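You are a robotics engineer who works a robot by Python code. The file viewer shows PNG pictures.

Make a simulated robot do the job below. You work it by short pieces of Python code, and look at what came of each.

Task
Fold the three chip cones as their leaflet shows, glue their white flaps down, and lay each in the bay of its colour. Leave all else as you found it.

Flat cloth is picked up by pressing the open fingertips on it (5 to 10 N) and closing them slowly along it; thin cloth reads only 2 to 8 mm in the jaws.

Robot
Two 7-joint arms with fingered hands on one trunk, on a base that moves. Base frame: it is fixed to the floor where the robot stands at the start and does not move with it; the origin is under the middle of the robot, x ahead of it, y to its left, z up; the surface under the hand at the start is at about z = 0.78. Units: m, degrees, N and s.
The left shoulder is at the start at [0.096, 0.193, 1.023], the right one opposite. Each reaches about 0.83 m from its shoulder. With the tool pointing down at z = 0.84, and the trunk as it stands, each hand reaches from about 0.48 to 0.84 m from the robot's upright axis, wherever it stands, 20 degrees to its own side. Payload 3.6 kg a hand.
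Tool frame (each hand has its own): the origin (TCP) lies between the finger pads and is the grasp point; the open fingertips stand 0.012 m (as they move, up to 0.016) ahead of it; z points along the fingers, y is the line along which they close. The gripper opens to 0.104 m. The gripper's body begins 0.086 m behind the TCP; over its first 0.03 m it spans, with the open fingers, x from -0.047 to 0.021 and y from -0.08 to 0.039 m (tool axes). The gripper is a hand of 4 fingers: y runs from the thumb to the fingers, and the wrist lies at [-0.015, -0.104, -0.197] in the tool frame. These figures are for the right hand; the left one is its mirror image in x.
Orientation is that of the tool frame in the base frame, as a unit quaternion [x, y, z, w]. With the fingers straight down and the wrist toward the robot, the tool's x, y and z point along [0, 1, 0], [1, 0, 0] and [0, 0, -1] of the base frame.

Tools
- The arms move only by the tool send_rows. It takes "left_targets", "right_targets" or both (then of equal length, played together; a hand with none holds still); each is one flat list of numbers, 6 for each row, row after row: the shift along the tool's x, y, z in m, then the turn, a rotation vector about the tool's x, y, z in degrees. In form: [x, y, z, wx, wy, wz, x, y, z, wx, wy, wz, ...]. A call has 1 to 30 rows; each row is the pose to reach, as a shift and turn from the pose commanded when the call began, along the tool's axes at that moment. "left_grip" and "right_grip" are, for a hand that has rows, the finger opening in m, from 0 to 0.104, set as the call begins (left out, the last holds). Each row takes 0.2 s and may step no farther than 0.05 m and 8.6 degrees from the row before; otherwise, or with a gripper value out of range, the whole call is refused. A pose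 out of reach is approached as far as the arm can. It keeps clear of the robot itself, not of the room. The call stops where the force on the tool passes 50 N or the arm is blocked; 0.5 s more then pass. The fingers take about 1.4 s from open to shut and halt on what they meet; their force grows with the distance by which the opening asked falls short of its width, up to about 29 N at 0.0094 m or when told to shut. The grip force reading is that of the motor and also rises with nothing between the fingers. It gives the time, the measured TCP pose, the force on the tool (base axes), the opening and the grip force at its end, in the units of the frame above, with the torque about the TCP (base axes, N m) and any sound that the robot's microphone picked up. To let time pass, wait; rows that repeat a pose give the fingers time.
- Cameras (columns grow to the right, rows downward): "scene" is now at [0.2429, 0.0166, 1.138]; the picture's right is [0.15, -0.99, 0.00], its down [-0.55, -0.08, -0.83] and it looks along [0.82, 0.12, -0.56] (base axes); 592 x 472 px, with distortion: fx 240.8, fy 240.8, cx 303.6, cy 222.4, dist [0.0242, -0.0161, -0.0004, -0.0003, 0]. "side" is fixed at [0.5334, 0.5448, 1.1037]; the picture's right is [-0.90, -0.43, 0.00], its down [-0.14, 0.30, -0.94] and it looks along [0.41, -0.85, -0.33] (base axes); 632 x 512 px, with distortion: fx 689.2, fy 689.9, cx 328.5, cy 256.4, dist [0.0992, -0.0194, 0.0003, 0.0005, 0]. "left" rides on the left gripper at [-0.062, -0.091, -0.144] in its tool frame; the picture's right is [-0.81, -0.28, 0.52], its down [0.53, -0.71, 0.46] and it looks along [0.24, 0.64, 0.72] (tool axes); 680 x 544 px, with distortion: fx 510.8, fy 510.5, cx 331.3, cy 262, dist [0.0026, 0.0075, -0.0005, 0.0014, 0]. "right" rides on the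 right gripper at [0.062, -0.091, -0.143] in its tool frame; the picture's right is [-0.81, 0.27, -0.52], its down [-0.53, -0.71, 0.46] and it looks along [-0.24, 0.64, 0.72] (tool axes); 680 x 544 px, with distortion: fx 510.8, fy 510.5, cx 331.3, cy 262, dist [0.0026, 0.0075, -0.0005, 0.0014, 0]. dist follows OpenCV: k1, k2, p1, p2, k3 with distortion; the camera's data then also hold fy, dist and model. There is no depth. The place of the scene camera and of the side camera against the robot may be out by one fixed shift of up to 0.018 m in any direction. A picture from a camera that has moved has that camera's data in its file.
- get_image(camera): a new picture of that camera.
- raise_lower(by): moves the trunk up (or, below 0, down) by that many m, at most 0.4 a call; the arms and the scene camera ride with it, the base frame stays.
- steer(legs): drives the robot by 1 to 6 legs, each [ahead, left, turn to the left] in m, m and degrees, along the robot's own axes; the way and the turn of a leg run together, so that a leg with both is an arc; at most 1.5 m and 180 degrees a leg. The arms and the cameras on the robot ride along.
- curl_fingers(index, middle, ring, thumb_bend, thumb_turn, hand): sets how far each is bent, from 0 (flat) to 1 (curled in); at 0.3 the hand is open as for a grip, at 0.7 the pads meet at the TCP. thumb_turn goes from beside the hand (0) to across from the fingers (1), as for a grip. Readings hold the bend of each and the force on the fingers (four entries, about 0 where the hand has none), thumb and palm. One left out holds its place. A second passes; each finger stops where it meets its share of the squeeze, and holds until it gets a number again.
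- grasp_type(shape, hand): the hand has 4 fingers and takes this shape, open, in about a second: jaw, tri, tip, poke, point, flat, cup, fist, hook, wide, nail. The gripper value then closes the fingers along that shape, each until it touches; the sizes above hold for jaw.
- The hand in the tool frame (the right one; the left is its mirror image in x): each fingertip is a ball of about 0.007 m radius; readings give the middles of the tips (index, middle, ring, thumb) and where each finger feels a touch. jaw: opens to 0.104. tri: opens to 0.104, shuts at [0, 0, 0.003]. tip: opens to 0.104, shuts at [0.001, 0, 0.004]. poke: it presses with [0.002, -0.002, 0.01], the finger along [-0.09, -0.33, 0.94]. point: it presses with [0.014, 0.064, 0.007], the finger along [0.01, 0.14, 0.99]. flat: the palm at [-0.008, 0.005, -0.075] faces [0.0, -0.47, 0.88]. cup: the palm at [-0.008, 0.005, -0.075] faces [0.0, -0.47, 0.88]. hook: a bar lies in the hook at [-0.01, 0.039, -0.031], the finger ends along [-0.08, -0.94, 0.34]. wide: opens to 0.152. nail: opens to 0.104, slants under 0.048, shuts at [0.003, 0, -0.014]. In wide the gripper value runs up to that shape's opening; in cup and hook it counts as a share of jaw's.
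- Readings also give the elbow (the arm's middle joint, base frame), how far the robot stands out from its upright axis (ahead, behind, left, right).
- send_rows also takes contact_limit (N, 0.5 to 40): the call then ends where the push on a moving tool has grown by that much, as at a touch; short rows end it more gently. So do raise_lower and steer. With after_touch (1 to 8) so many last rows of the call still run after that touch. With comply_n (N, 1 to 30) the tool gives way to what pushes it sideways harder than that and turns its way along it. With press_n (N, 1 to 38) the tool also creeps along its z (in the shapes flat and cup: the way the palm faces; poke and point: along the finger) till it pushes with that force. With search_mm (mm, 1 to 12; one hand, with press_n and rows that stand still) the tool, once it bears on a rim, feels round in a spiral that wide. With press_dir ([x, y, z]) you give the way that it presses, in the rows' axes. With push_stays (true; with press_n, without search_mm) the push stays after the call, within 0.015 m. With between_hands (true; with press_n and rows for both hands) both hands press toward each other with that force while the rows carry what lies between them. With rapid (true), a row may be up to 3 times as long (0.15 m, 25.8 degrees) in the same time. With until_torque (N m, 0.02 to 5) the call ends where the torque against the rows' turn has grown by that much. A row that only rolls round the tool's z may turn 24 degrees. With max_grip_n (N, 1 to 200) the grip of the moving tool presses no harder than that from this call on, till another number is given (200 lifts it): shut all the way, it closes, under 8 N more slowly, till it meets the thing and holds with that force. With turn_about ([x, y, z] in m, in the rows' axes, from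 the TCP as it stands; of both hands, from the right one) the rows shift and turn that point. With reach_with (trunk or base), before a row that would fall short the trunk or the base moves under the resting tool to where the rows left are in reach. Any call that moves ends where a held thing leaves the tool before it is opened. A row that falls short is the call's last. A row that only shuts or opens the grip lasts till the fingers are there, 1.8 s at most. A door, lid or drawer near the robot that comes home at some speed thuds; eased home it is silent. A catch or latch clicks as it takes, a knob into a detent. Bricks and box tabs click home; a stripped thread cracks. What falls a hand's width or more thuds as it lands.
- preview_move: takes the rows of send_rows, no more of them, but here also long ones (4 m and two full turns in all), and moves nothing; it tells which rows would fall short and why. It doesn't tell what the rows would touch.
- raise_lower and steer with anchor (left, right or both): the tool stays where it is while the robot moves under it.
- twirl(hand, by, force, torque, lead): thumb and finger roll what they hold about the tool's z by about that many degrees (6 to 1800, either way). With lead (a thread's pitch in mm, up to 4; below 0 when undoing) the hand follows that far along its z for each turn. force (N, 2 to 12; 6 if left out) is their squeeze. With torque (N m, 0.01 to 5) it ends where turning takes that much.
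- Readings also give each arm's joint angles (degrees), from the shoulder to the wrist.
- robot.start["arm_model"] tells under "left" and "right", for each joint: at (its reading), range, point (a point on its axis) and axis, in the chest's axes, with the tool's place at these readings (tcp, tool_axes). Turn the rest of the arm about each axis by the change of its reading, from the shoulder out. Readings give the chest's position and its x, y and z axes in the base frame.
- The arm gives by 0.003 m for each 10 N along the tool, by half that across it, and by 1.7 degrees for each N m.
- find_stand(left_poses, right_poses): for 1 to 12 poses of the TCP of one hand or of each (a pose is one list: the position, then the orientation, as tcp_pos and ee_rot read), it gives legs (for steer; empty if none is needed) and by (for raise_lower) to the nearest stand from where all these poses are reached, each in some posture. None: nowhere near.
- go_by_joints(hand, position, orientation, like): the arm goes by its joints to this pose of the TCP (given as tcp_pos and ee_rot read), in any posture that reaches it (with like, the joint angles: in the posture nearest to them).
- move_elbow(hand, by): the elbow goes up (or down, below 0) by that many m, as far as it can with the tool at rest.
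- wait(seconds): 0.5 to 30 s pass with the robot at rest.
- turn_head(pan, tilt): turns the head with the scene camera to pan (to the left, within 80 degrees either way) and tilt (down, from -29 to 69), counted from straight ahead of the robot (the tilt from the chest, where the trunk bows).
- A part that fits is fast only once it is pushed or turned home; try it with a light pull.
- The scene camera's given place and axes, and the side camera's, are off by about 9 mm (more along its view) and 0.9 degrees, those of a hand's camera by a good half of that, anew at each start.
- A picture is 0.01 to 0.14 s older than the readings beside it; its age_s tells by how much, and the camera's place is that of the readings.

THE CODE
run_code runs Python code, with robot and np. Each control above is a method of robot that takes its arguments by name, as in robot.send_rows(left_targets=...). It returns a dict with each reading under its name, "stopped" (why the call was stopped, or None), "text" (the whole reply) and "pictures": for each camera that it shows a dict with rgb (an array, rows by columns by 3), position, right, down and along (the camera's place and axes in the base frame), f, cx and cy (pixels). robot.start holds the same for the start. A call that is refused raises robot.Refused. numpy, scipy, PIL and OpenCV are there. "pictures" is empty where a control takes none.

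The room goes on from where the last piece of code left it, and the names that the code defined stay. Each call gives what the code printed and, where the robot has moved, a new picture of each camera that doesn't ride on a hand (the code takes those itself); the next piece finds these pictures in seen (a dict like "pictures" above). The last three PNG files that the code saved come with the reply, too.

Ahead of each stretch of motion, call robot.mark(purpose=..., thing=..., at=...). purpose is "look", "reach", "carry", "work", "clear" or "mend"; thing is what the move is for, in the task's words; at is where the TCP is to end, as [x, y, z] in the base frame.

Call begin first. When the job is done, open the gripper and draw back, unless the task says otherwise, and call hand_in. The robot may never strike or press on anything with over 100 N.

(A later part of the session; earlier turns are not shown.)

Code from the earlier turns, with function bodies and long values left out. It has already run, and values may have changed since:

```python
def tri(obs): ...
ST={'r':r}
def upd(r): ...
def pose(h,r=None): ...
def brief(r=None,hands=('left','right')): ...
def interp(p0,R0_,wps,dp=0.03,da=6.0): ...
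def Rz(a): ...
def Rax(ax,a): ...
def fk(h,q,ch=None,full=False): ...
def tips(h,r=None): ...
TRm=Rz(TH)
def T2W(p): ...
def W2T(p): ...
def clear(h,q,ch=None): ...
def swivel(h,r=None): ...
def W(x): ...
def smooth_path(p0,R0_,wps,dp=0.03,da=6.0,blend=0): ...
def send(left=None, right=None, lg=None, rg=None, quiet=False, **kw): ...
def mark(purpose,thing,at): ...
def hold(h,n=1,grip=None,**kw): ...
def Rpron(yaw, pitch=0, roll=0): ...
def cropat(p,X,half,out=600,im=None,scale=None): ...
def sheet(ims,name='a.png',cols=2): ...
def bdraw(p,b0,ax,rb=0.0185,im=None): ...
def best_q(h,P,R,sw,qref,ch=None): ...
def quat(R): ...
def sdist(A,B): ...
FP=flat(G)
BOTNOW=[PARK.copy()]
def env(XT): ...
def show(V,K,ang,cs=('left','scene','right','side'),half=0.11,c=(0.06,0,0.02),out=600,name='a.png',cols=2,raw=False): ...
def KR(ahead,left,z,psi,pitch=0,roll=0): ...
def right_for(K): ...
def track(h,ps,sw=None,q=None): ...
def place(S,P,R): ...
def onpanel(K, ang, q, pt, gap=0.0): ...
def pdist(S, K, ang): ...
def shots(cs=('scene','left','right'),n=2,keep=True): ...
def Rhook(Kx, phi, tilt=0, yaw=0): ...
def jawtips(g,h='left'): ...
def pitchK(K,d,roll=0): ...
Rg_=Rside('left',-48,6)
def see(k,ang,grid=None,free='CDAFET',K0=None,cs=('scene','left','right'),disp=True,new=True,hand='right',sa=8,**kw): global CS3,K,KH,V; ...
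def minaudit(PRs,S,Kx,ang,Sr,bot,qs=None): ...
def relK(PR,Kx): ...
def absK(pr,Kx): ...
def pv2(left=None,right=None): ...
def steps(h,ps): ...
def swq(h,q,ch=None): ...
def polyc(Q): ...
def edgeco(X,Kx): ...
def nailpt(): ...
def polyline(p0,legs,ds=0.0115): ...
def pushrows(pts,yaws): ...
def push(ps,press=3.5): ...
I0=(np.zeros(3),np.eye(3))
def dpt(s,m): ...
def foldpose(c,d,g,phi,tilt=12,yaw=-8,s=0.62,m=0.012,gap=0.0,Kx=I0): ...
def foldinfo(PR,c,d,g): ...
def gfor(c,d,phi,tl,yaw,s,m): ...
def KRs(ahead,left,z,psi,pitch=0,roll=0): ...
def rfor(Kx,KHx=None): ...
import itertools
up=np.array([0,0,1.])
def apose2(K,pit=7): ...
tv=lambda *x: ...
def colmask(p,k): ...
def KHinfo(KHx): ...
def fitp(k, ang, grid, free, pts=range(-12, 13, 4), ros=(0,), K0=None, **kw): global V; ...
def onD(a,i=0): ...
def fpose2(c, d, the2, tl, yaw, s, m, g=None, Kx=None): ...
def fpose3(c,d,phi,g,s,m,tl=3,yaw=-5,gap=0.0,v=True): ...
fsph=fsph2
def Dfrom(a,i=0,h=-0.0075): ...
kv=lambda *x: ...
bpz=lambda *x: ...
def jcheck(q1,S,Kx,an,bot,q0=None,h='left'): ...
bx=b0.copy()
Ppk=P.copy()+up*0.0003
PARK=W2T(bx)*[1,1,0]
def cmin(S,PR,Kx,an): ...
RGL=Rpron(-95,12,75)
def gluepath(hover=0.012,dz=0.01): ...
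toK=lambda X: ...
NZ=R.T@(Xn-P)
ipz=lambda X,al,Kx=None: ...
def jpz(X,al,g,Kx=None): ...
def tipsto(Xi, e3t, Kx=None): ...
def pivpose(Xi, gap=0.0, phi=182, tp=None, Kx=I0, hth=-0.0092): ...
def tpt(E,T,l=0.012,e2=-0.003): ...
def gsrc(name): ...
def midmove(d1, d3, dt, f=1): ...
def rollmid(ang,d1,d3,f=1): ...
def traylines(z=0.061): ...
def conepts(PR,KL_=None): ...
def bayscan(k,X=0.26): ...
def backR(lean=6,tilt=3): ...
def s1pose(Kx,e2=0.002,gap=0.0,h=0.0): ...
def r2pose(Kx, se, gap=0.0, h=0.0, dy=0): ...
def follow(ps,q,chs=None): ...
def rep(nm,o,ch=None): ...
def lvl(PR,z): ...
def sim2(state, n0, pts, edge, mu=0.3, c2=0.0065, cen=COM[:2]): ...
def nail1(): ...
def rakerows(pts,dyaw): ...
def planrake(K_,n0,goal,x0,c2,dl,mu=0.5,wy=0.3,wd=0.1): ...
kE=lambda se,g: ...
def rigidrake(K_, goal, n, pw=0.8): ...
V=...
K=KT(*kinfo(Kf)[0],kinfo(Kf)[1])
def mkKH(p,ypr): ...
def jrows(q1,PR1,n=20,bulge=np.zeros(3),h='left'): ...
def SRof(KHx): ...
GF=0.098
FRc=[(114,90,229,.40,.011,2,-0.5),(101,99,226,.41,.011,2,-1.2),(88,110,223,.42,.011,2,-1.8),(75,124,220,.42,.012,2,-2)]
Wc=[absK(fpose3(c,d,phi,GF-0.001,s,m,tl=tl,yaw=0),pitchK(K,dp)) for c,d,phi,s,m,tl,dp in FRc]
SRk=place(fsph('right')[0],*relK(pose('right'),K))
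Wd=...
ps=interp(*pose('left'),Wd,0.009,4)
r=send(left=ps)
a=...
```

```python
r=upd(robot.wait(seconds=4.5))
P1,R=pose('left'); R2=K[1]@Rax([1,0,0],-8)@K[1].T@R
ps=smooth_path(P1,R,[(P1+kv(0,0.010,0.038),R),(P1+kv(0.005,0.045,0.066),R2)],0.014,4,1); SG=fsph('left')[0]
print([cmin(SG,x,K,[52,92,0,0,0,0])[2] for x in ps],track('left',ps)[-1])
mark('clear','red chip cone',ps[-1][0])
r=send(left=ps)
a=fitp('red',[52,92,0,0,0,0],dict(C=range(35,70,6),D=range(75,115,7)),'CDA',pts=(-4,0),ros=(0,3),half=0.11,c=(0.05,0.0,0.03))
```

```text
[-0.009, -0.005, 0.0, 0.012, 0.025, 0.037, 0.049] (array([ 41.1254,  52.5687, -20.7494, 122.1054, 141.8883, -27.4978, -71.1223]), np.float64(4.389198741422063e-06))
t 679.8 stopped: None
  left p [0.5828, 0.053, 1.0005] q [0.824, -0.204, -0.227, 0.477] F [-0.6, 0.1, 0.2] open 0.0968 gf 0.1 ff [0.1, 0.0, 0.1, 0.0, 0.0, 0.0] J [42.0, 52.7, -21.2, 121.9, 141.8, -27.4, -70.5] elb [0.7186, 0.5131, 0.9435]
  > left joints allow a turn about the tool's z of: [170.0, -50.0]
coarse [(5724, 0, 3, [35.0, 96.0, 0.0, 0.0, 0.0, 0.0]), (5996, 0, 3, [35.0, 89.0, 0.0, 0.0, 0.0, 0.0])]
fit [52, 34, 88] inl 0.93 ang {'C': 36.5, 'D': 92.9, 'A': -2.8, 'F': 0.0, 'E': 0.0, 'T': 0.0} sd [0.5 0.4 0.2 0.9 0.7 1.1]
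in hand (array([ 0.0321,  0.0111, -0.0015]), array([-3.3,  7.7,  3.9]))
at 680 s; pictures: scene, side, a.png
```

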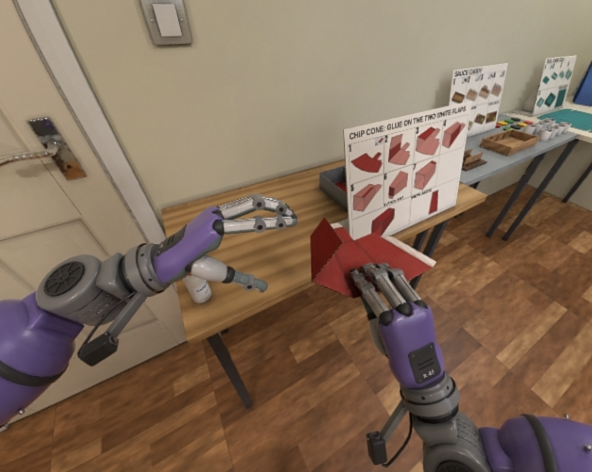

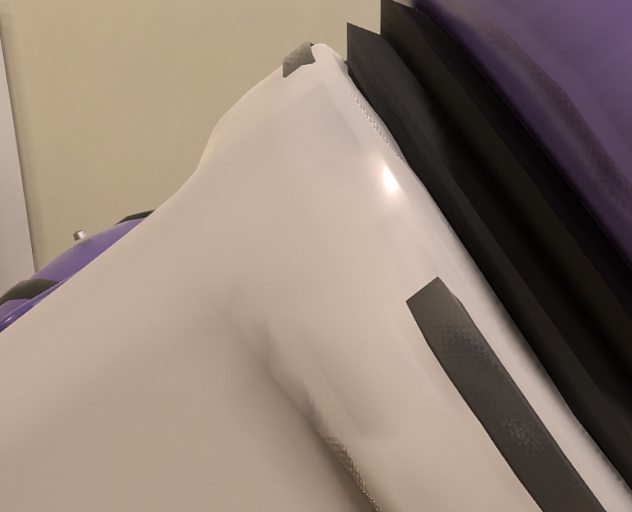

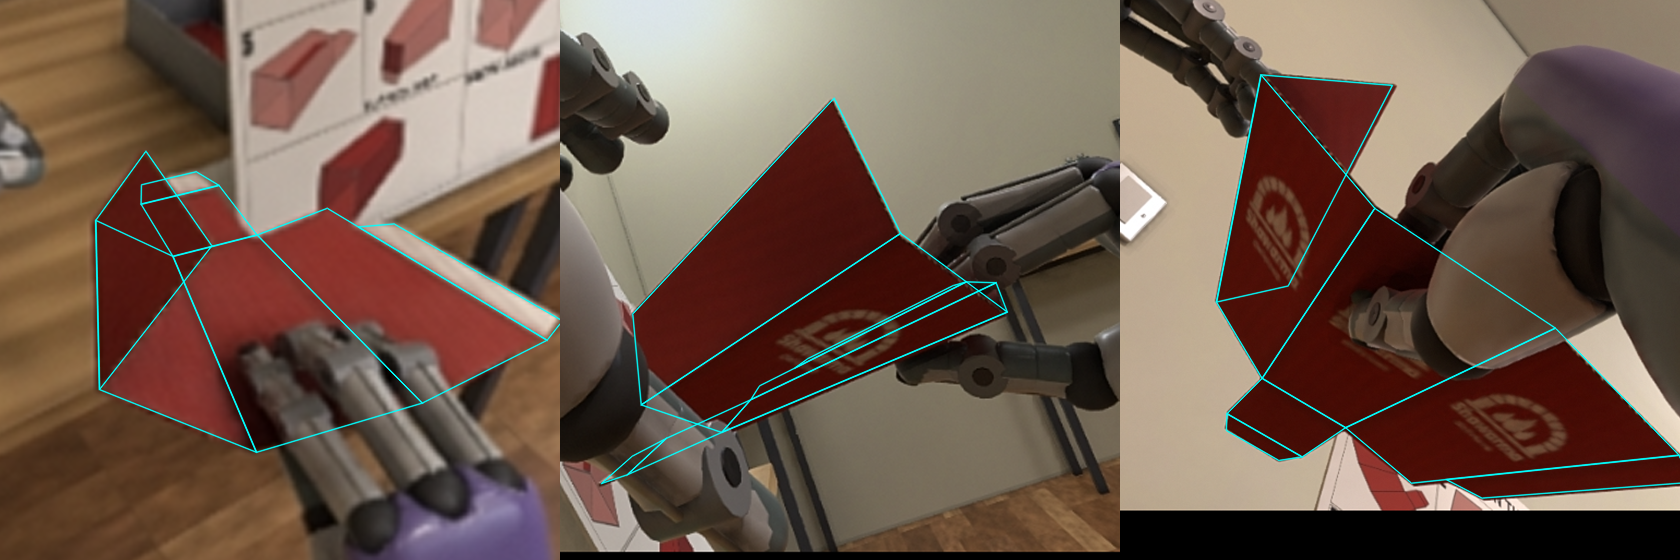

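```python
print(FP['C'].round(4),FP['D'].round(4))
Q=FP['C']; hb=sorted(Q,key=lambda p:p[1])[:2]; hb=sorted(hb,key=lambda p:p[0]); tC=(hb[1]-hb[0])/np.linalg.norm(hb[1]-hb[0]); nC=np.array([-tC[1],tC[0]])
cpt=lambda s,r_:hb[0]+(hb[1]-hb[0])*s+nC*r_
TPl=np.array(ST['r']['left_fingertips']); SG,tgG=fsph('left'); SRk=place(fsph('right')[0],*relK(pose('right'),K))
def thumbpose(c,phi,r_=0.040,s=0.36,gap=0.0,tl=0,d=93):
    X=onpanel(I0,[c,d,0,0,0,0],'C',cpt(s,r_),gap-0.001); R_=Rhook(I0,phi,tl,0); PR=(X-R_@TPl[3],R_); Sp=place(SG,*PR); dm=np.min(list(pdist(Sp,I0,[c,d,0,0,0,0]).values()),0)
    print(c,phi,X.round(3),'tip %.0f shaft %.0f fingers %.0f palm %.0f right %.0f D-right %.0f'%tuple(1000*np.array([dm[38],dm[30:38].min(),dm[tgG<3].min(),dm[tgG==4].min(),sdist(Sp,SRk),pdist(SRk,I0,[c,d,0,0,0,0])['D'].min()]))); return PR
WT=[thumbpose(36,195,gap=0.006),thumbpose(50,195),thumbpose(70,197),thumbpose(90,200),thumbpose(105,203),thumbpose(118,205)]
print(toK(tips('left')))
ps=smooth_path(*pose('left'),[absK((WT[0][0]+np.array([0,0.02,-0.005]),WT[0][1]),K),absK(WT[0],K)],0.02,6,1); print([cmin(SG,x,K,a) for x in ps])
ps2=interp(*ps[-1],[absK(x,K) for x in WT[1:]],0.012,5); tr=track('left',ps+ps2); print(len(ps),len(ps2),[q.round().astype(int).tolist() for q,e in tr[::4]],tr[-1],min(min(clear('left',q).values()) for q,e in tr))
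```

```text
[[0.     0.0332]
 [0.1142 0.0212]
 [0.123  0.0627]
 [0.0138 0.0981]] [[0.0138 0.0981]
 [0.123  0.0627]
 [0.139  0.0987]
 [0.0395 0.156 ]]
36 195 [0.045 0.069 0.013] tip 4 shaft 7 fingers 32 palm 62 right 38 D-right 56
50 195 [0.044 0.06  0.026] tip -2 shaft 3 fingers 44 palm 64 right 34 D-right 52
70 197 [0.043 0.049 0.035] tip -2 shaft 6 fingers 63 palm 70 right 29 D-right 43
90 200 [0.042 0.036 0.04 ] tip -2 shaft 7 fingers 77 palm 76 right 24 D-right 29
105 203 [0.041 0.026 0.041] tip -2 shaft 8 fingers 82 palm 81 right 21 D-right 17
118 205 [0.04  0.017 0.039] tip -2 shaft 8 fingers 84 palm 84 right 18 D-right 8
[[0.0587 0.0914 0.1011]
 [0.0764 0.0904 0.1   ]
 [0.0933 0.095  0.1017]
 [0.0592 0.1481 0.0035]]
[('D', 9, 0.041), ('D', 9, 0.034), ('C', 38, 0.022), ('C', 38, 0.012), ('C', 38, 0.004)]
5 9 [[40, 47, -21, 122, 142, -27, -75], [42, 32, -23, 119, 140, -27, -83], [50, 35, -30, 120, 137, -20, -76], [65, 41, -45, 120, 133, -10, -67]] (array([ 70.151 ,  41.5139, -50.5945, 119.7608, 132.468 ,  -7.0619, -64.3053]), np.float64(3.08209897799906e-05)) 0.088
at 680 s; pictures: none, as the robot has not moved
```

```python
mark('mend','side panels of the red chip cone',ps2[-1][0])
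r=send(left=ps+ps2); print(r.get('left_touch'),r['right_finger forces'])
a=fitp('red',[118,93,0,0,0,0],dict(C=range(105,126,4),D=(88,93)),'CD',pts=(-3,0,3),ros=(0,3),half=0.1,c=(0.05,0.0,0.03)); print(toK(tips('left')))
```

```text
t 683.1 stopped: None
  left p [0.4987, -0.0387, 1.0469] q [0.797, -0.22, -0.219, 0.519] F [0.6, 1.0, 0.1] open 0.0953 gf 0.0 ff [0.1, 0.0, 0.0, 0.0, 1.1, 0.0] J [69.0, 40.9, -48.9, 119.4, 130.6, -8.7, -63.2] elb [0.7309, 0.3965, 0.9471]
  > left joints allow a turn about the tool's z of: [190.0, -50.0]
[None, None, None, [-0.0008, -0.0581, 0.0084]] [18.6, 2.4, 3.2, 0.0, 22.3, 0.0]
coarse [(3370, 3, 3, [121.0, 88.0, 0.0, 0.0, 0.0, 0.0]), (3387, 0, 3, [117.0, 93.0, 0.0, 0.0, 0.0, 0.0])]
fit [48, 14, 46] inl 0.97 ang {'C': 115.0, 'D': 92.3, 'A': 0.0, 'F': 0.0, 'E': 0.0, 'T': 0.0} sd [0.2 0.2 0.2 0.9 1.7]
in hand (array([ 0.0325,  0.0103, -0.0005]), array([-3.3,  7.6,  5.7]))
[[ 0.0343 -0.026   0.1427]
 [ 0.0519 -0.0275  0.1427]
 [ 0.0689 -0.0231  0.145 ]
 [ 0.0419  0.0194  0.0383]]
at 683 s; pictures: scene, side, a.png
```

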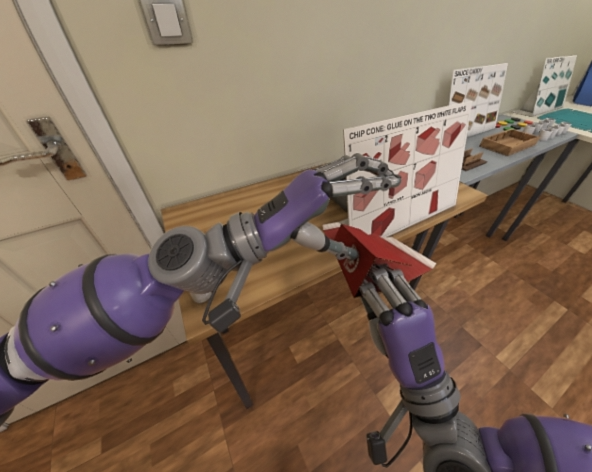

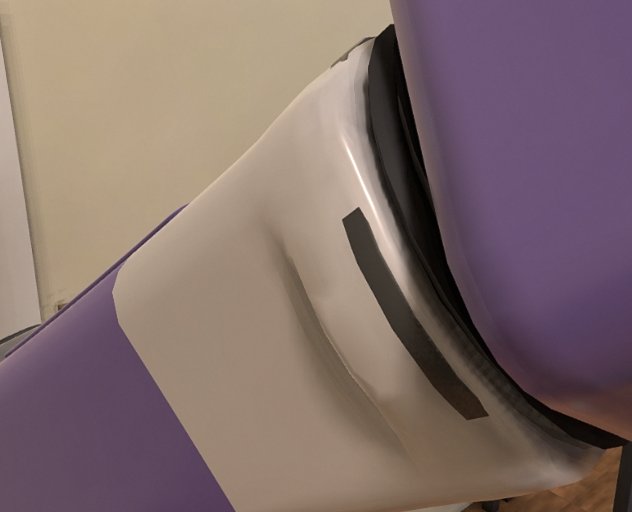

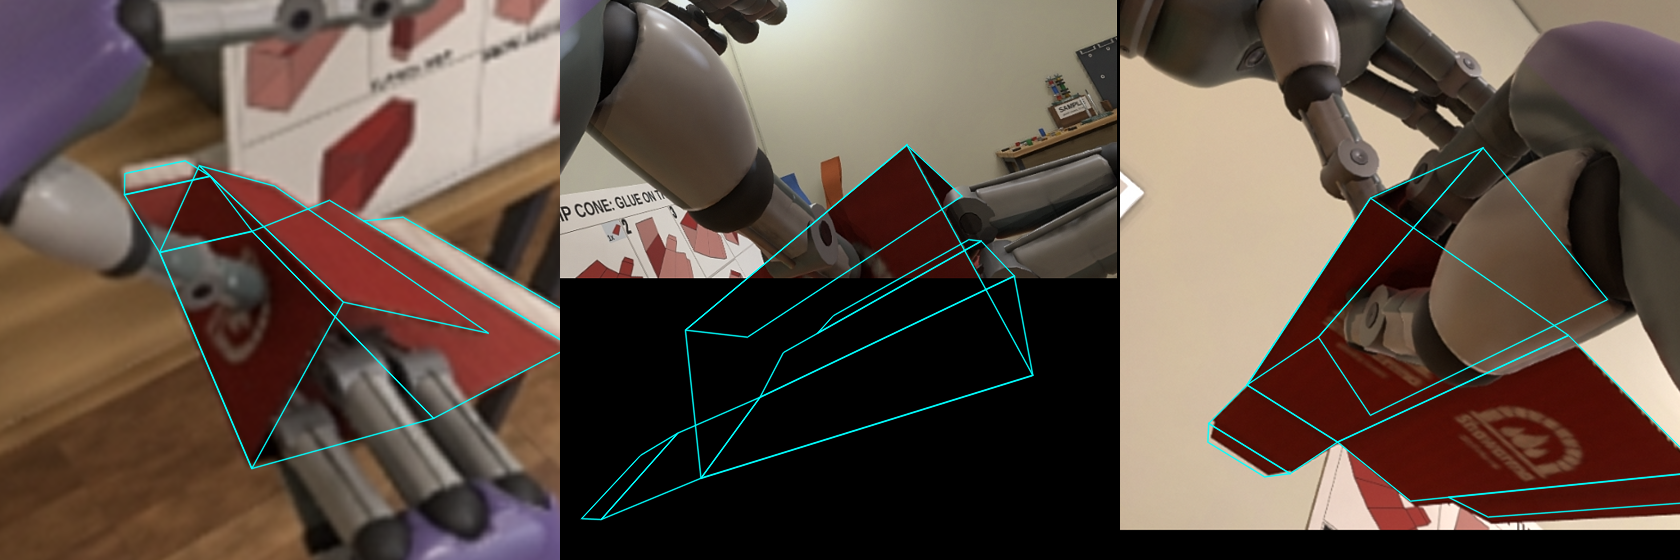

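```python
r=upd(robot.wait(seconds=2.5))
WB=[absK(x,K) for x in (thumbpose(95,202),thumbpose(75,198),thumbpose(60,196,gap=0.006))]; Pe=(WB[-1][0]+kv(0.0,0.028,0.006),WB[-1][1])
ps=smooth_path(*pose('left'),WB+[Pe],0.016,5,1); print(len(ps),track('left',ps)[-1])
mark('clear','red chip cone',Pe[0])
r=send(left=ps)
a=fitp('red',[60,92,0,0,0,0],dict(C=range(45,76,5),D=(88,93)),'CD',pts=(-3,0),ros=(-3,0),half=0.11,c=(0.05,0.0,0.03)); print(toK(tips('left')))
```

```text
95 202 [0.042 0.033 0.041] tip -2 shaft 7 fingers 79 palm 77 right 23 D-right 24
75 198 [0.043 0.046 0.037] tip -2 shaft 6 fingers 67 palm 71 right 28 D-right 40
60 196 [0.044 0.06  0.028] tip 4 shaft 11 fingers 52 palm 70 right 35 D-right 49
7 (array([ 44.102 ,  38.9649, -22.7797, 122.8552, 138.3697, -24.1753, -75.1049]), np.float64(4.232755187284828e-06))
t 687.5 stopped: None
  left p [0.5434, 0.0213, 1.0408] q [0.766, -0.199, -0.233, 0.565] F [0.3, -0.3, 0.3] open 0.0961 gf 0.0 ff [0.0, 0.0, 0.0, 0.0, 0.1, 0.0] J [44.4, 39.6, -23.1, 123.2, 138.8, -23.4, -74.9] elb [0.6874, 0.4687, 0.8947]
  > left joints allow a turn about the tool's z of: [180.0, -60.0]
coarse [(5220, 0, 0, [60.0, 93.0, 0.0, 0.0, 0.0, 0.0]), (5362, 0, 0, [65.0, 93.0, 0.0, 0.0, 0.0, 0.0])]
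fit [42, 28, 88] inl 0.96 ang {'C': 58.3, 'D': 95.9, 'A': 0.0, 'F': 0.0, 'E': 0.0, 'T': 0.0} sd [0.2 0.2 0.2 0.6 0.8]
in hand (array([ 0.0326,  0.0118, -0.001 ]), array([-1.6,  6.1,  6.9]))
[[0.0427 0.0583 0.1398]
 [0.0603 0.0564 0.1394]
 [0.0774 0.0607 0.1404]
 [0.0465 0.0893 0.0308]]
at 687 s; pictures: scene, side, a.png
```

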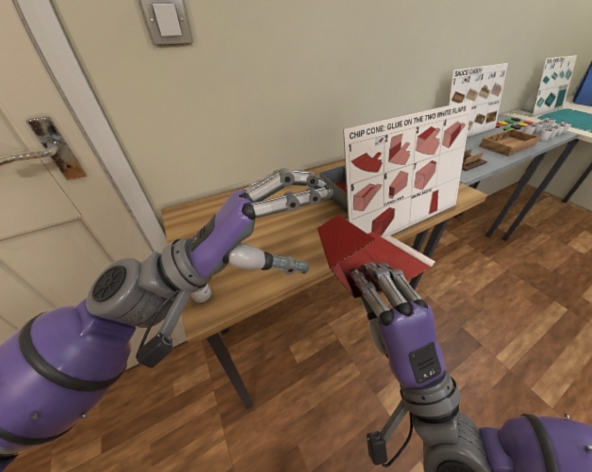

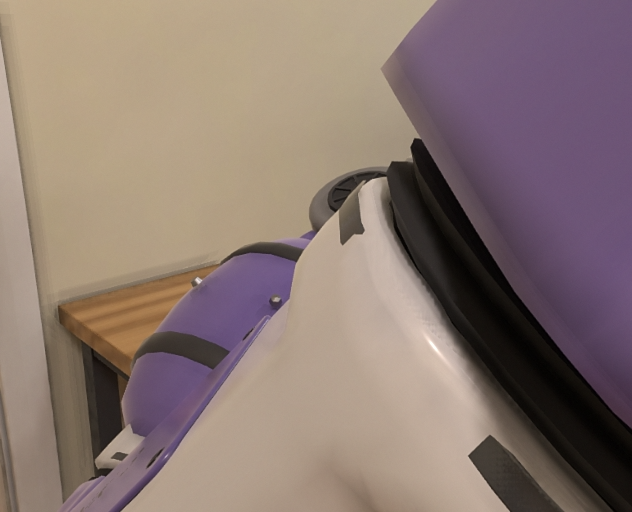

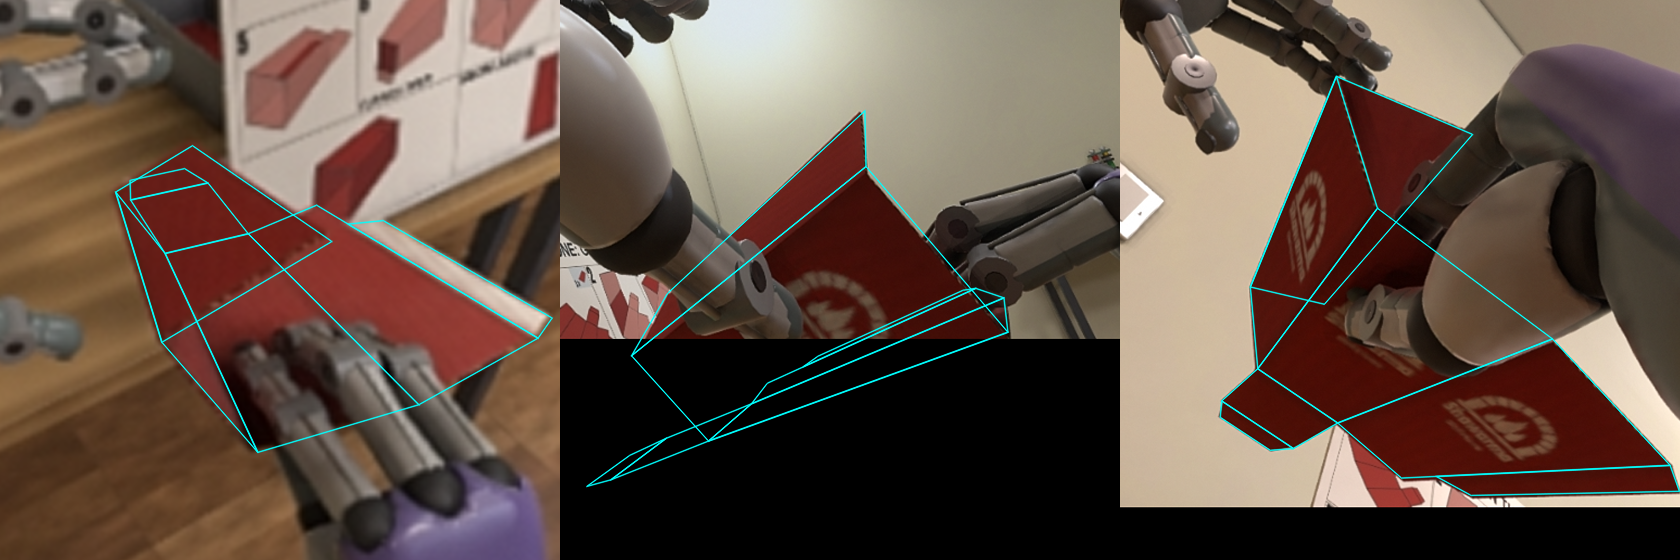

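```python
AR=np.array([58.5,95,0,0,0,0.]); SG=fsph('left')[0]; Pg_=bx+up*0.045; print(W2T(bx),PARK,W2T(Ppk),BOTNOW)
for back,h in ((0.09,0.06),(0.10,0.06),(0.09,0.075)):
    Pp=Pg_-Rg_[:,2]*back+up*h
    for sw in (30,45):
        qp=best_q('left',Pp,Rg_,sw,np.array([13,17,-14,117,112,48,-15]))
        if qp is None: print(back,h,sw,None); continue
        print(back,h,sw,qp.round(),*jcheck(qp,SG,K,AR,PARK))
        pl=jrows(qp,(Pp,Rg_),14); tr=track('left',pl); print('    rows',steps('left',pl),tr[-1][0].round(),swq('left',tr[-1][0]),round(max(e for q,e in tr),4),minaudit(pl,SG,K,AR,None,PARK,[q for q,e in tr]))
V=shots(('scene','side')); CRb={q:cropat(V[q],bx+up*0.06,0.08,600) for q in ('scene','side')}
sheet([bdraw(c,bx,up,im=c['rgb'].copy()) for c in CRb.values()],'a.png',2)
```

```text
[ 0.085  -0.0454  0.001 ] [ 0.085  -0.0454  0.    ] [ 0.0848 -0.0457  0.0472] [array([ 0.085 , -0.0454,  0.    ])]
0.09 0.06 30 [ -4.  21.  -4. 139. 123.  45. -24.] {'table': 0.098, 'wall': 0.398, 'leaf': 0.282, 'tray': 0.389, 'bottle': 0.014, 'cone': 0.028, 'right': 0.062} dev 0.049 sink 0.000
    rows (np.float64(0.035), np.float64(7.8)) [ -3.  -5.   9. 139. 144.  24. -58.] 3 0.0 {'table': 0.1, 'wall': 0.398, 'leaf': 0.28, 'tray': 0.388, 'bottle': 0.016, 'cone': 0.029}
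0.09 0.06 45 [ -2.  34. -11. 139. 121.  57. -15.] {'table': 0.096, 'wall': 0.397, 'leaf': 0.275, 'tray': 0.38, 'bottle': 0.004, 'cone': 0.028, 'right': 0.062} dev 0.054 sink 0.000
    rows (np.float64(0.032), np.float64(8.2)) [ -3.  -2.   7. 139. 140.  26. -53.] 3 0.0 {'table': 0.096, 'wall': 0.397, 'leaf': 0.274, 'tray': 0.379, 'bottle': 0.004, 'cone': 0.032}
0.1 0.06 30 [ -6.  19.  -2. 140. 123.  43. -24.] {'table': 0.101, 'wall': 0.403, 'leaf': 0.283, 'tray': 0.392, 'bottle': 0.018, 'cone': 0.028, 'right': 0.062} dev 0.047 sink 0.000
    rows (np.float64(0.035), np.float64(7.9)) [ -5.  -5.   9. 140. 145.  23. -58.] 3 0.0 {'table': 0.102, 'wall': 0.404, 'leaf': 0.282, 'tray': 0.391, 'bottle': 0.018, 'cone': 0.029}
0.1 0.06 45 [ -5.  33.  -9. 140. 120.  55. -14.] {'table': 0.098, 'wall': 0.403, 'leaf': 0.276, 'tray': 0.382, 'bottle': 0.011, 'cone': 0.028, 'right': 0.062} dev 0.053 sink 0.000
    rows (np.float64(0.032), np.float64(8.2)) [ -5.  -3.   8. 140. 141.  24. -53.] 6 0.0 {'table': 0.098, 'wall': 0.403, 'leaf': 0.275, 'tray': 0.381, 'bottle': 0.01, 'cone': 0.033}
0.09 0.075 30 [ -3.  21.  -3. 141. 127.  46. -28.] {'table': 0.112, 'wall': 0.398, 'leaf': 0.285, 'tray': 0.396, 'bottle': 0.026, 'cone': 0.028, 'right': 0.062} dev 0.046 sink 0.000
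    rows (np.float64(0.034), np.float64(7.8)) [ -3.  -2.   8. 141. 144.  28. -58.] 3 0.0 {'table': 0.113, 'wall': 0.398, 'leaf': 0.284, 'tray': 0.395, 'bottle': 0.03, 'cone': 0.028}
0.09 0.075 45 [ -2.  35. -10. 141. 124.  58. -18.] {'table': 0.11, 'wall': 0.397, 'leaf': 0.279, 'tray': 0.386, 'bottle': 0.017, 'cone': 0.028, 'right': 0.062} dev 0.050 sink 0.000
    rows (np.float64(0.031), np.float64(8.1)) [ -3.   0.   6. 141. 141.  30. -53.] 6 0.0 {'table': 0.111, 'wall': 0.398, 'leaf': 0.278, 'tray': 0.385, 'bottle': 0.018, 'cone': 0.032}
at 687 s; pictures: a.png
```

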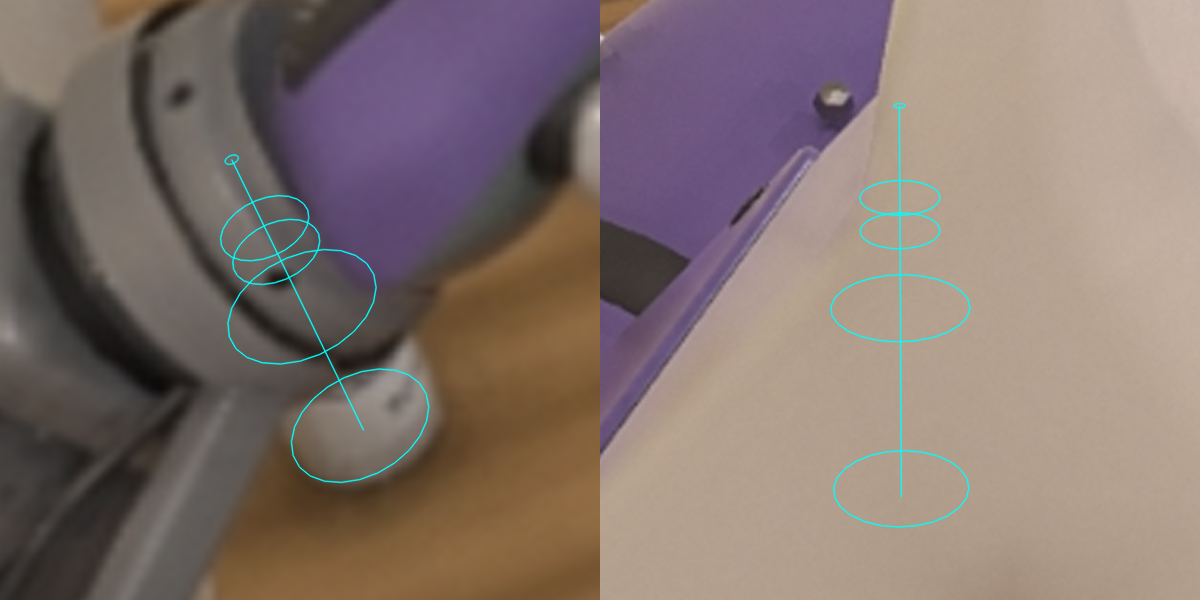

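```python
best=None
for back,h,pt in ((0.09,0.085,0),(0.095,0.08,0),(0.085,0.085,0),(0.09,0.075,0),(0.09,0.08,10)):
    Rp=Rax(np.cross(up,Rg_[:,2])/np.linalg.norm(np.cross(up,Rg_[:,2])),pt)@Rg_; Pp=Pg_-Rg_[:,2]*back+up*h; qs_=[best_q('left',Pp,Rp,sw,np.array([13,17,-14,117,112,48,-15])) for sw in (25,45)]
    if any(q is None for q in qs_): print(back,h,None); continue
    ms=[jcheck(q,SG,K,AR,PARK)[0] for q in qs_]; print(back,h,pt,qs_[0].round(),[(m['bottle'],m['cone']) for m in ms])
    if best is None and qs_[0][3]<142 and min(m['bottle'] for m in ms)>0.02: best=(Pp,Rp,qs_[0])
if best:
    Pp,Rp,qp=best; mark('reach','glue bottle',Pg_)
    r=upd(robot.go_by_joints(hand='left',position=W(Pp),orientation=quat(Rp),like=qp.round(1).tolist())); brief(r,('left',)); print(swivel('left'))
    V=shots(('side','scene','left')); CRb={q:cropat(V[q],bx+up*0.06,0.08,600) for q in ('side','scene','left')}
    sheet([bdraw(c,bx,up,im=c['rgb'].copy()) for c in CRb.values()],'a.png',3)
```

```text
0.09 0.085 None
0.095 0.08 0 [ -5.  16.   0. 143. 130.  42. -34.] [(0.035, 0.028), (0.023, 0.028)]
0.085 0.085 0 [ -2.  17.  -1. 143. 131.  45. -35.] [(0.036, 0.028), (0.025, 0.028)]
0.09 0.075 0 [ -4.  17.  -1. 141. 129.  42. -32.] [(0.028, 0.028), (0.017, 0.028)]
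0.09 0.08 None
at 687 s; pictures: none, as the robot has not moved
```

```python
S68=fsph('left',jawtips(0.068))[0]; Pp=Pg_-Rg_[:,2]*0.085+up*0.04; KG=KR(0.42,-0.06,0.925,65,0,-6); PRr=right_for(KG); SrG=place(fsph('right')[0],*PRr)
def gluepath(P,R,Kx,hover=0.012,dz=0.01):
    Xe=Kx[0]+Kx[1]@np.array([0.027,-0.1025,hover]); end=(Xe-RGL@NZ,RGL)
    w=[(P+up*0.05,R),(T2W([0.05,-0.10,0.175]),Rpron(-62,8,-55)),(T2W([0.005,-0.21,0.265+dz]),Rpron(-78,10,5)),(end[0]+up*0.042+TRm@np.array([0.025,0.025,0]),Rpron(-90,12,55)),end]
    return smooth_path(P,R,w,0.03,8,2)
for sw in (30,50,65):
    qp=best_q('left',Pp,Rg_,sw,np.array([13,17,-14,117,112,48,-15]))
    for bl in (np.zeros(3),tv(-0.02,0,0.015)):
        pl=jrows(qp,(Pp,Rg_),15,bl); p2_=smooth_path(Pp,Rg_,[(Pg_-Rg_[:,2]*0.04+up*0.006,Rg_),(Pg_,Rg_)],0.015,5,1); tr=track('left',pl+p2_); gp=gluepath(Pg_,Rg_,KG); tg=track('left',gp,q=tr[-1][0])
        print(sw,steps('left',pl),tr[len(pl)-1][0].round(),tr[-1][0].round(),swq('left',tr[-1][0]),round(max(e for q,e in tr+tg),4),minaudit(pl,S68,K,AR,None,PARK,[q for q,e in tr]),'glue',tg[-1][0].round(),min(clear('left',q)['table'] for q,e in tg[3:]))
psR=smooth_path(*pose('right'),[PRr],0.02,6); tr=track('right',psR); print(len(psR),tr[-1],swq('right',tr[-1][0])); pv2(right=psR)
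```

```text
30 (np.float64(0.033), np.float64(7.4)) [ -2.  -8.  10. 134. 142.  19. -58.] [ 14. -14.  12. 115. 135.  13. -59.] -18 0.0 {'table': 0.073, 'wall': 0.404, 'leaf': 0.27, 'tray': 0.376, 'bottle': 0.006, 'cone': 0.017} glue [  75.   15.  -31.   87.  111.  -67. -130.] 0.084
30 (np.float64(0.034), np.float64(7.4)) [ -2.  -6.   9. 134. 139.  21. -54.] [ 14. -13.  11. 115. 131.  14. -54.] -15 0.0 {'table': 0.073, 'wall': 0.409, 'leaf': 0.277, 'tray': 0.389, 'bottle': 0.018, 'cone': 0.014} glue [  74.   14.  -29.   87.  110.  -68. -129.] 0.084
50 (np.float64(0.029), np.float64(8.0)) [ -2.  -5.   8. 134. 137.  21. -51.] [ 14. -12.  10. 115. 129.  15. -51.] -15 0.0 {'table': 0.07, 'wall': 0.403, 'leaf': 0.263, 'tray': 0.366, 'bottle': 0.004, 'cone': 0.02} glue [  74.   13.  -28.   87.  109.  -69. -129.] 0.084
50 (np.float64(0.03), np.float64(8.0)) [ -3.  -2.   7. 134. 133.  23. -46.] [ 14.  -9.   8. 115. 125.  17. -45.] -12 0.0 {'table': 0.073, 'wall': 0.409, 'leaf': 0.269, 'tray': 0.378, 'bottle': 0.017, 'cone': 0.017} glue [  73.   12.  -26.   87.  107.  -70. -129.] 0.084
65 (np.float64(0.028), np.float64(8.6)) [ -3.  -2.   7. 134. 132.  24. -45.] [ 13.  -9.   7. 115. 124.  18. -43.] -9 0.0 {'table': 0.067, 'wall': 0.402, 'leaf': 0.258, 'tray': 0.359, 'bottle': 0.003, 'cone': 0.021} glue [  73.   12.  -26.   87.  107.  -71. -128.] 0.084
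65 (np.float64(0.029), np.float64(8.6)) [ -3.   2.   5. 134. 128.  27. -39.] [ 13.  -4.   4. 115. 120.  22. -36.] -6 0.0001 {'table': 0.07, 'wall': 0.409, 'leaf': 0.264, 'tray': 0.371, 'bottle': 0.015, 'cone': 0.018} glue [  73.   10.  -24.   87.  105.  -72. -128.] 0.084
8 (array([  82.6571,   47.6059, -101.664 ,   95.131 ,   42.3326,   77.4833,   -3.2001]), np.float64(8.211896258423253e-06)) 102
every row is in reach
right fingertips at the last pose, as now bent (base frame): [[0.494, 0.032, 0.926], [0.497, 0.015, 0.93], [0.497, -0.002, 0.93], [0.496, 0.024, 0.917]]
at 687 s; pictures: scene, side
```

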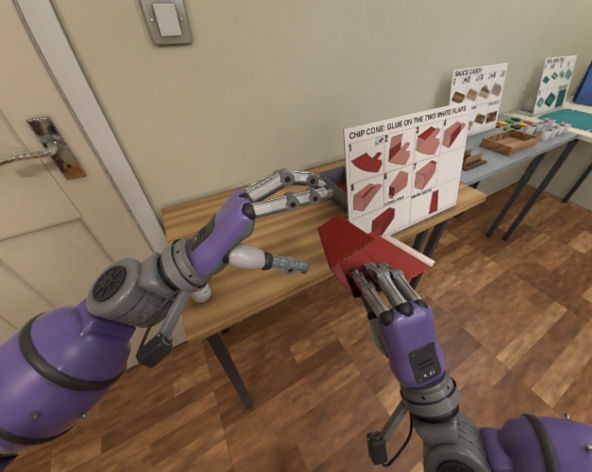

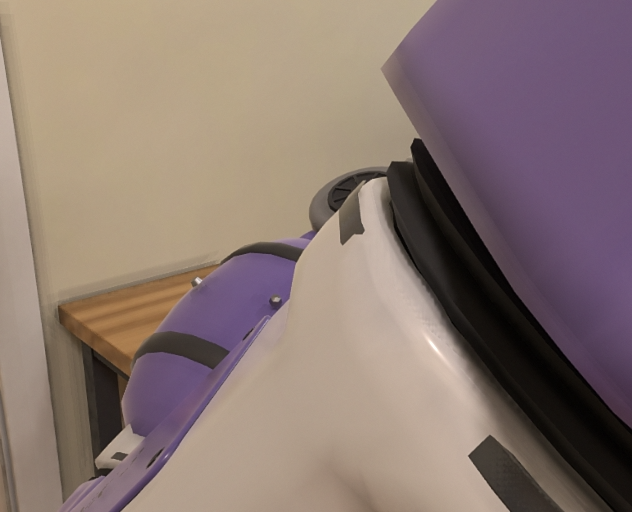

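```python
res=[]; S68=fsph('left',jawtips(0.07))[0]
for back,h,sy,yw in itertools.product((0.08,0.095,0.11),(0.04,0.06,0.075),(-0.03,-0.015,0,0.015),(0,-8)):
    Rp=Rz(yw)@Rg_; Pp=Pg_-Rg_[:,2]*back+up*h+Rg_[:,1]*sy; qs_=[best_q('left',Pp,Rp,sw,np.array([13,17,-14,117,112,48,-15])) for sw in (25,45)]
    if any(q is None for q in qs_) or qs_[0][3]>141: continue
    q0=np.array(ST['r']['left_joint angles']); mm=9
    for q1 in qs_:
        for t in np.linspace(0.4,1,10):
            Sp=place(SG,*fk('left',q0+(q1-q0)*t)); mm=min(mm,float((env(W2T(Sp[:,:3]))['bottle']-Sp[:,3]).min()))
    res.append((round(mm,3),back,h,sy,yw,qs_[0].round()))
res.sort(key=lambda x:-x[0])
for x in res[:8]: print(x)
print(TRm.T@Rg_[:,1])
```

```text
(0.029, 0.11, 0.04, -0.03, -8, array([-12.,  11.,   3., 138., 123.,  24., -27.]))
(0.026, 0.08, 0.075, 0.015, -8, array([ -2.,   9.,  12., 139., 160.,  26., -60.]))
(0.024, 0.11, 0.04, -0.03, 0, array([ -8.,  22., -11., 138., 111.,  48., -15.]))
(0.023, 0.095, 0.06, -0.03, -8, array([ -8.,  14.,   1., 141., 130.,  30., -34.]))
(0.022, 0.08, 0.075, 0, -8, array([ -3.,  11.,   8., 140., 151.,  28., -52.]))
(0.022, 0.11, 0.06, 0, -8, array([ -9.,   4.,  13., 140., 157.,  19., -60.]))
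(0.021, 0.11, 0.04, -0.015, -8, array([-11.,   7.,   8., 137., 135.,  19., -38.]))
(0.02, 0.11, 0.06, 0, 0, array([ -9.,  13.,   2., 141., 125.,  37., -29.]))
[0.7431 0.6691 0.    ]
at 687 s; pictures: none, as the robot has not moved
```

```python
_,back,h,sy,yw,qp=res[0]; Rp=Rz(yw)@Rg_; Pp=Pg_-Rg_[:,2]*back+up*h+Rg_[:,1]*sy; qp=best_q('left',Pp,Rp,32,qp); m=jcheck(qp,SG,K,AR,PARK); print(qp.round(),m)
assert min(m[0].values())>0.022
mark('reach','glue bottle',Pg_)
r=upd(robot.go_by_joints(hand='left',position=W(Pp),orientation=quat(Rp),like=qp.round(1).tolist())); brief(r,('left',)); print(swivel('left'))
V=shots(('side','scene','left')); CRb={q:cropat(V[q],bx+up*0.06,0.08,600) for q in ('side','scene','left')}
sheet([bdraw(c,bx,up,im=c['rgb'].copy()) for c in CRb.values()],'a.png',3)
```

```text
[-12.  17.  -0. 138. 119.  30. -20.] ({'table': 0.077, 'wall': 0.428, 'leaf': 0.28, 'tray': 0.389, 'bottle': 0.03, 'cone': 0.028, 'right': 0.062}, 'dev 0.039 sink 0.000')
t 689.7 stopped: None
  left p [0.7124, 0.198, 0.8775] q [0.465, 0.579, -0.418, 0.524] F [0.4, 0.9, 0.1] open 0.0961 gf 0.0 ff [0.0, 0.0, 0.1, 0.0, 0.0, 0.1] J [-12.3, 17.0, -0.2, 137.6, 117.5, 29.5, -18.6] elb [0.4567, 0.6359, 0.8959]
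33
at 690 s; pictures: scene, side, a.png
```

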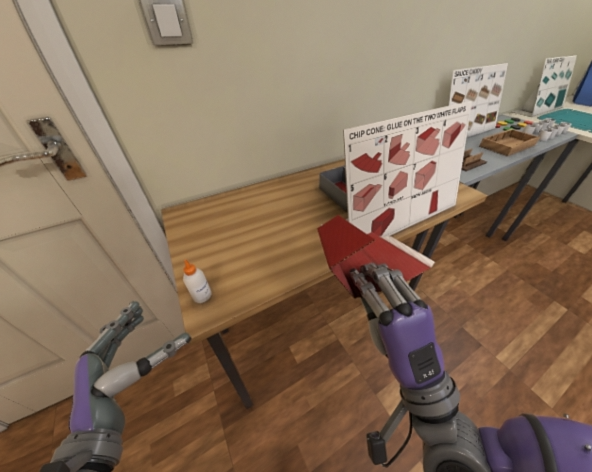

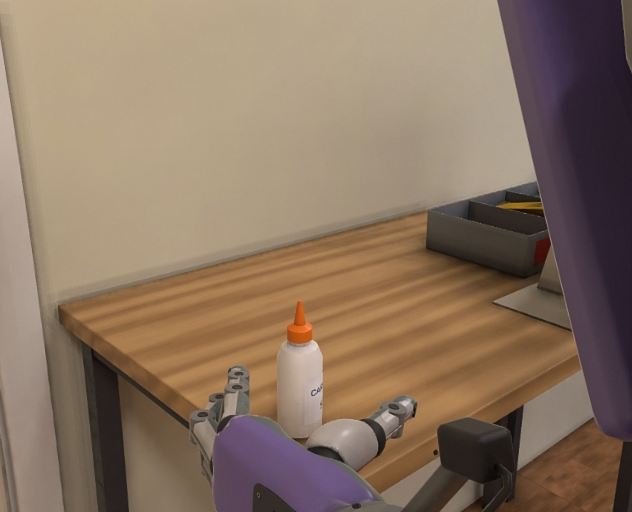

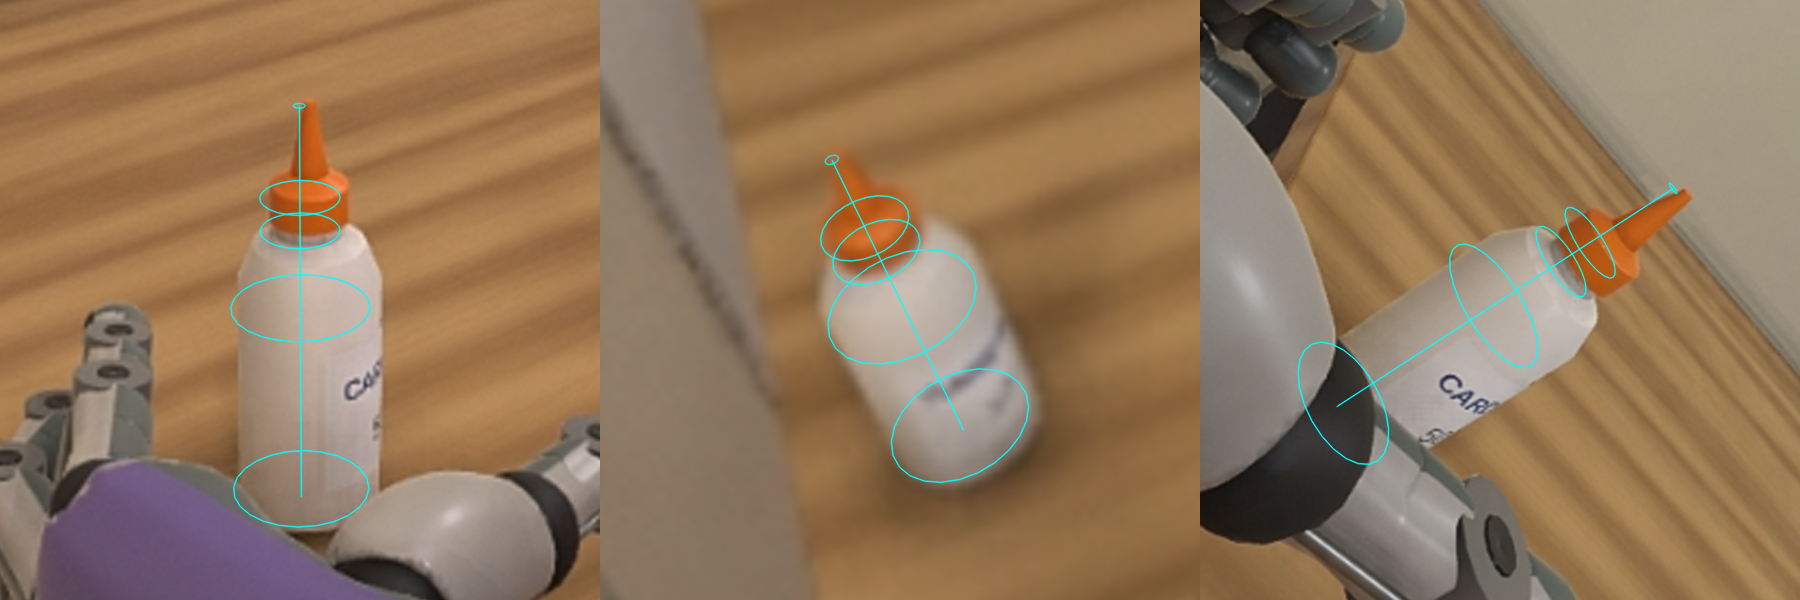

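```python
Xn,e=tri([(CRb['side'],311,101),(CRb['scene'],239,152),(CRb['left'],488,193)]); print(W2T(Xn),e)
bx=bx.copy(); bx[:2]=Xn[:2]; Pg_=bx+up*0.045; PARK=W2T(bx)*[1,1,0]; BOTNOW[0]=PARK.copy()
psL=smooth_path(*pose('left'),[(Pg_-Rg_[:,2]*0.07+up*0.018-Rg_[:,1]*0.006,Rg_),(Pg_-Rg_[:,2]*0.035+up*0.004,Rg_),(Pg_,Rg_)],0.014,5,1); psR=smooth_path(*pose('right'),[PRr],0.02,5); print(len(psL),len(psR))
tr=track('left',psL); m=minaudit(psL,fsph('left',jawtips(0.068))[0],None,None,None,PARK); print(m,tr[-1],min(clear('left',q)['table'] for q,e in tr))
if m['bottle']>0.008:
    mark('reach','glue bottle',Pg_)
    r=send(left=psL,right=psR,lg=0.068,max_grip_n=24)
    r=hold('left',1,grip=0.0,max_grip_n=5); print(r['left_fingertips'],r.get('left_touch'),swivel('left'))
    a=see('red',AR,free='CDAE',half=0.12,cs=('scene','right'))
    P,R=pose('left'); AXT=R.T@up; NZ_old=NZ.copy(); V=shots(('scene','left')); CRb={q:cropat(V[q],bx+up*0.09,0.05,600) for q in ('scene','left')}
    sheet([bdraw(c,bx,up,im=c['rgb'].copy()) for c in CRb.values()],'b.png',2); print(R.T@(bx+up*0.117-P),NZ)
```

```text
[ 0.0834 -0.0478  0.1191] [np.float64(0.001), np.float64(0.0006), np.float64(0.0005)]
10 9
{'table': 0.01, 'wall': 0.354, 'leaf': 0.377, 'tray': 0.427, 'bottle': 0.015} (array([ 13.1336,   9.0347,  -5.9186, 114.7388, 114.3554,  34.8229, -21.5751]), np.float64(4.7875907778303934e-06)) 0.017
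t 692.2 stopped: None
  left p [0.7787, 0.1053, 0.8237] q [0.421, 0.613, -0.379, 0.551] F [0.9, -0.7, 0.3] open 0.0688 gf 0.0 ff [0.0, 0.0, 0.0, 0.1, 0.0, 0.0] J [13.7, 12.0, -8.1, 114.4, 114.2, 37.8, -19.0] elb [0.4987, 0.5178, 0.8303]
  right p [0.4925, 0.0239, 0.9222] q [0.358, 0.567, 0.521, 0.528] F [-0.2, 0.1, 0.8] open 0.0002 gf 23.9 ff [16.8, 1.5, 4.0, 0.1, 22.4, 0.0] J [83.0, 47.2, -102.4, 94.4, 42.5, 78.2, -3.1] elb [0.0935, -0.0519, 0.9817]
  > left joints allow a turn about the tool's z of: [220.0, -40.0]
  > right joints allow a turn about the tool's z of: [150.0, -150.0]
t 694.1 stopped: None
  left p [0.7789, 0.1055, 0.824] q [0.421, 0.613, -0.378, 0.552] F [0.2, 0.1, 0.2] open 0.0316 gf 5.5 ff [2.0, 1.0, 1.5, 0.0, 4.9, 0.0] J [13.7, 12.1, -8.1, 114.4, 114.3, 37.8, -19.1] elb [0.4987, 0.5178, 0.8303]
  > left joints allow a turn about the tool's z of: [220.0, -40.0]
[[-0.0063, 0.0215, 0.0041], [0.0104, 0.021, 0.0034], [0.0282, 0.0208, 0.0012], [-0.0007, -0.0272, 0.003]] [[-0.0058, 0.016, 0.0026], [0.0112, 0.0158, 0.0025], [0.0285, 0.0146, 0.0017], [0.0006, -0.0213, 0.0022]] 15
fit [51, 83] inl 0.99 ang {'C': 58.4, 'D': 93.7, 'A': -1.2, 'F': 0.0, 'E': 1.1, 'T': 0.0} sd [0.8 0.3 0.2 1.  1.6 1.2 0.6]
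in hand (array([ 0.0324,  0.0103, -0.0023]), array([-2.4,  6.4,  6.1]))
[-0.0726 -0.0015 -0.0077] [-0.0718 -0.0006 -0.009 ]
at 694 s; pictures: scene, side, a.png, b.png
```

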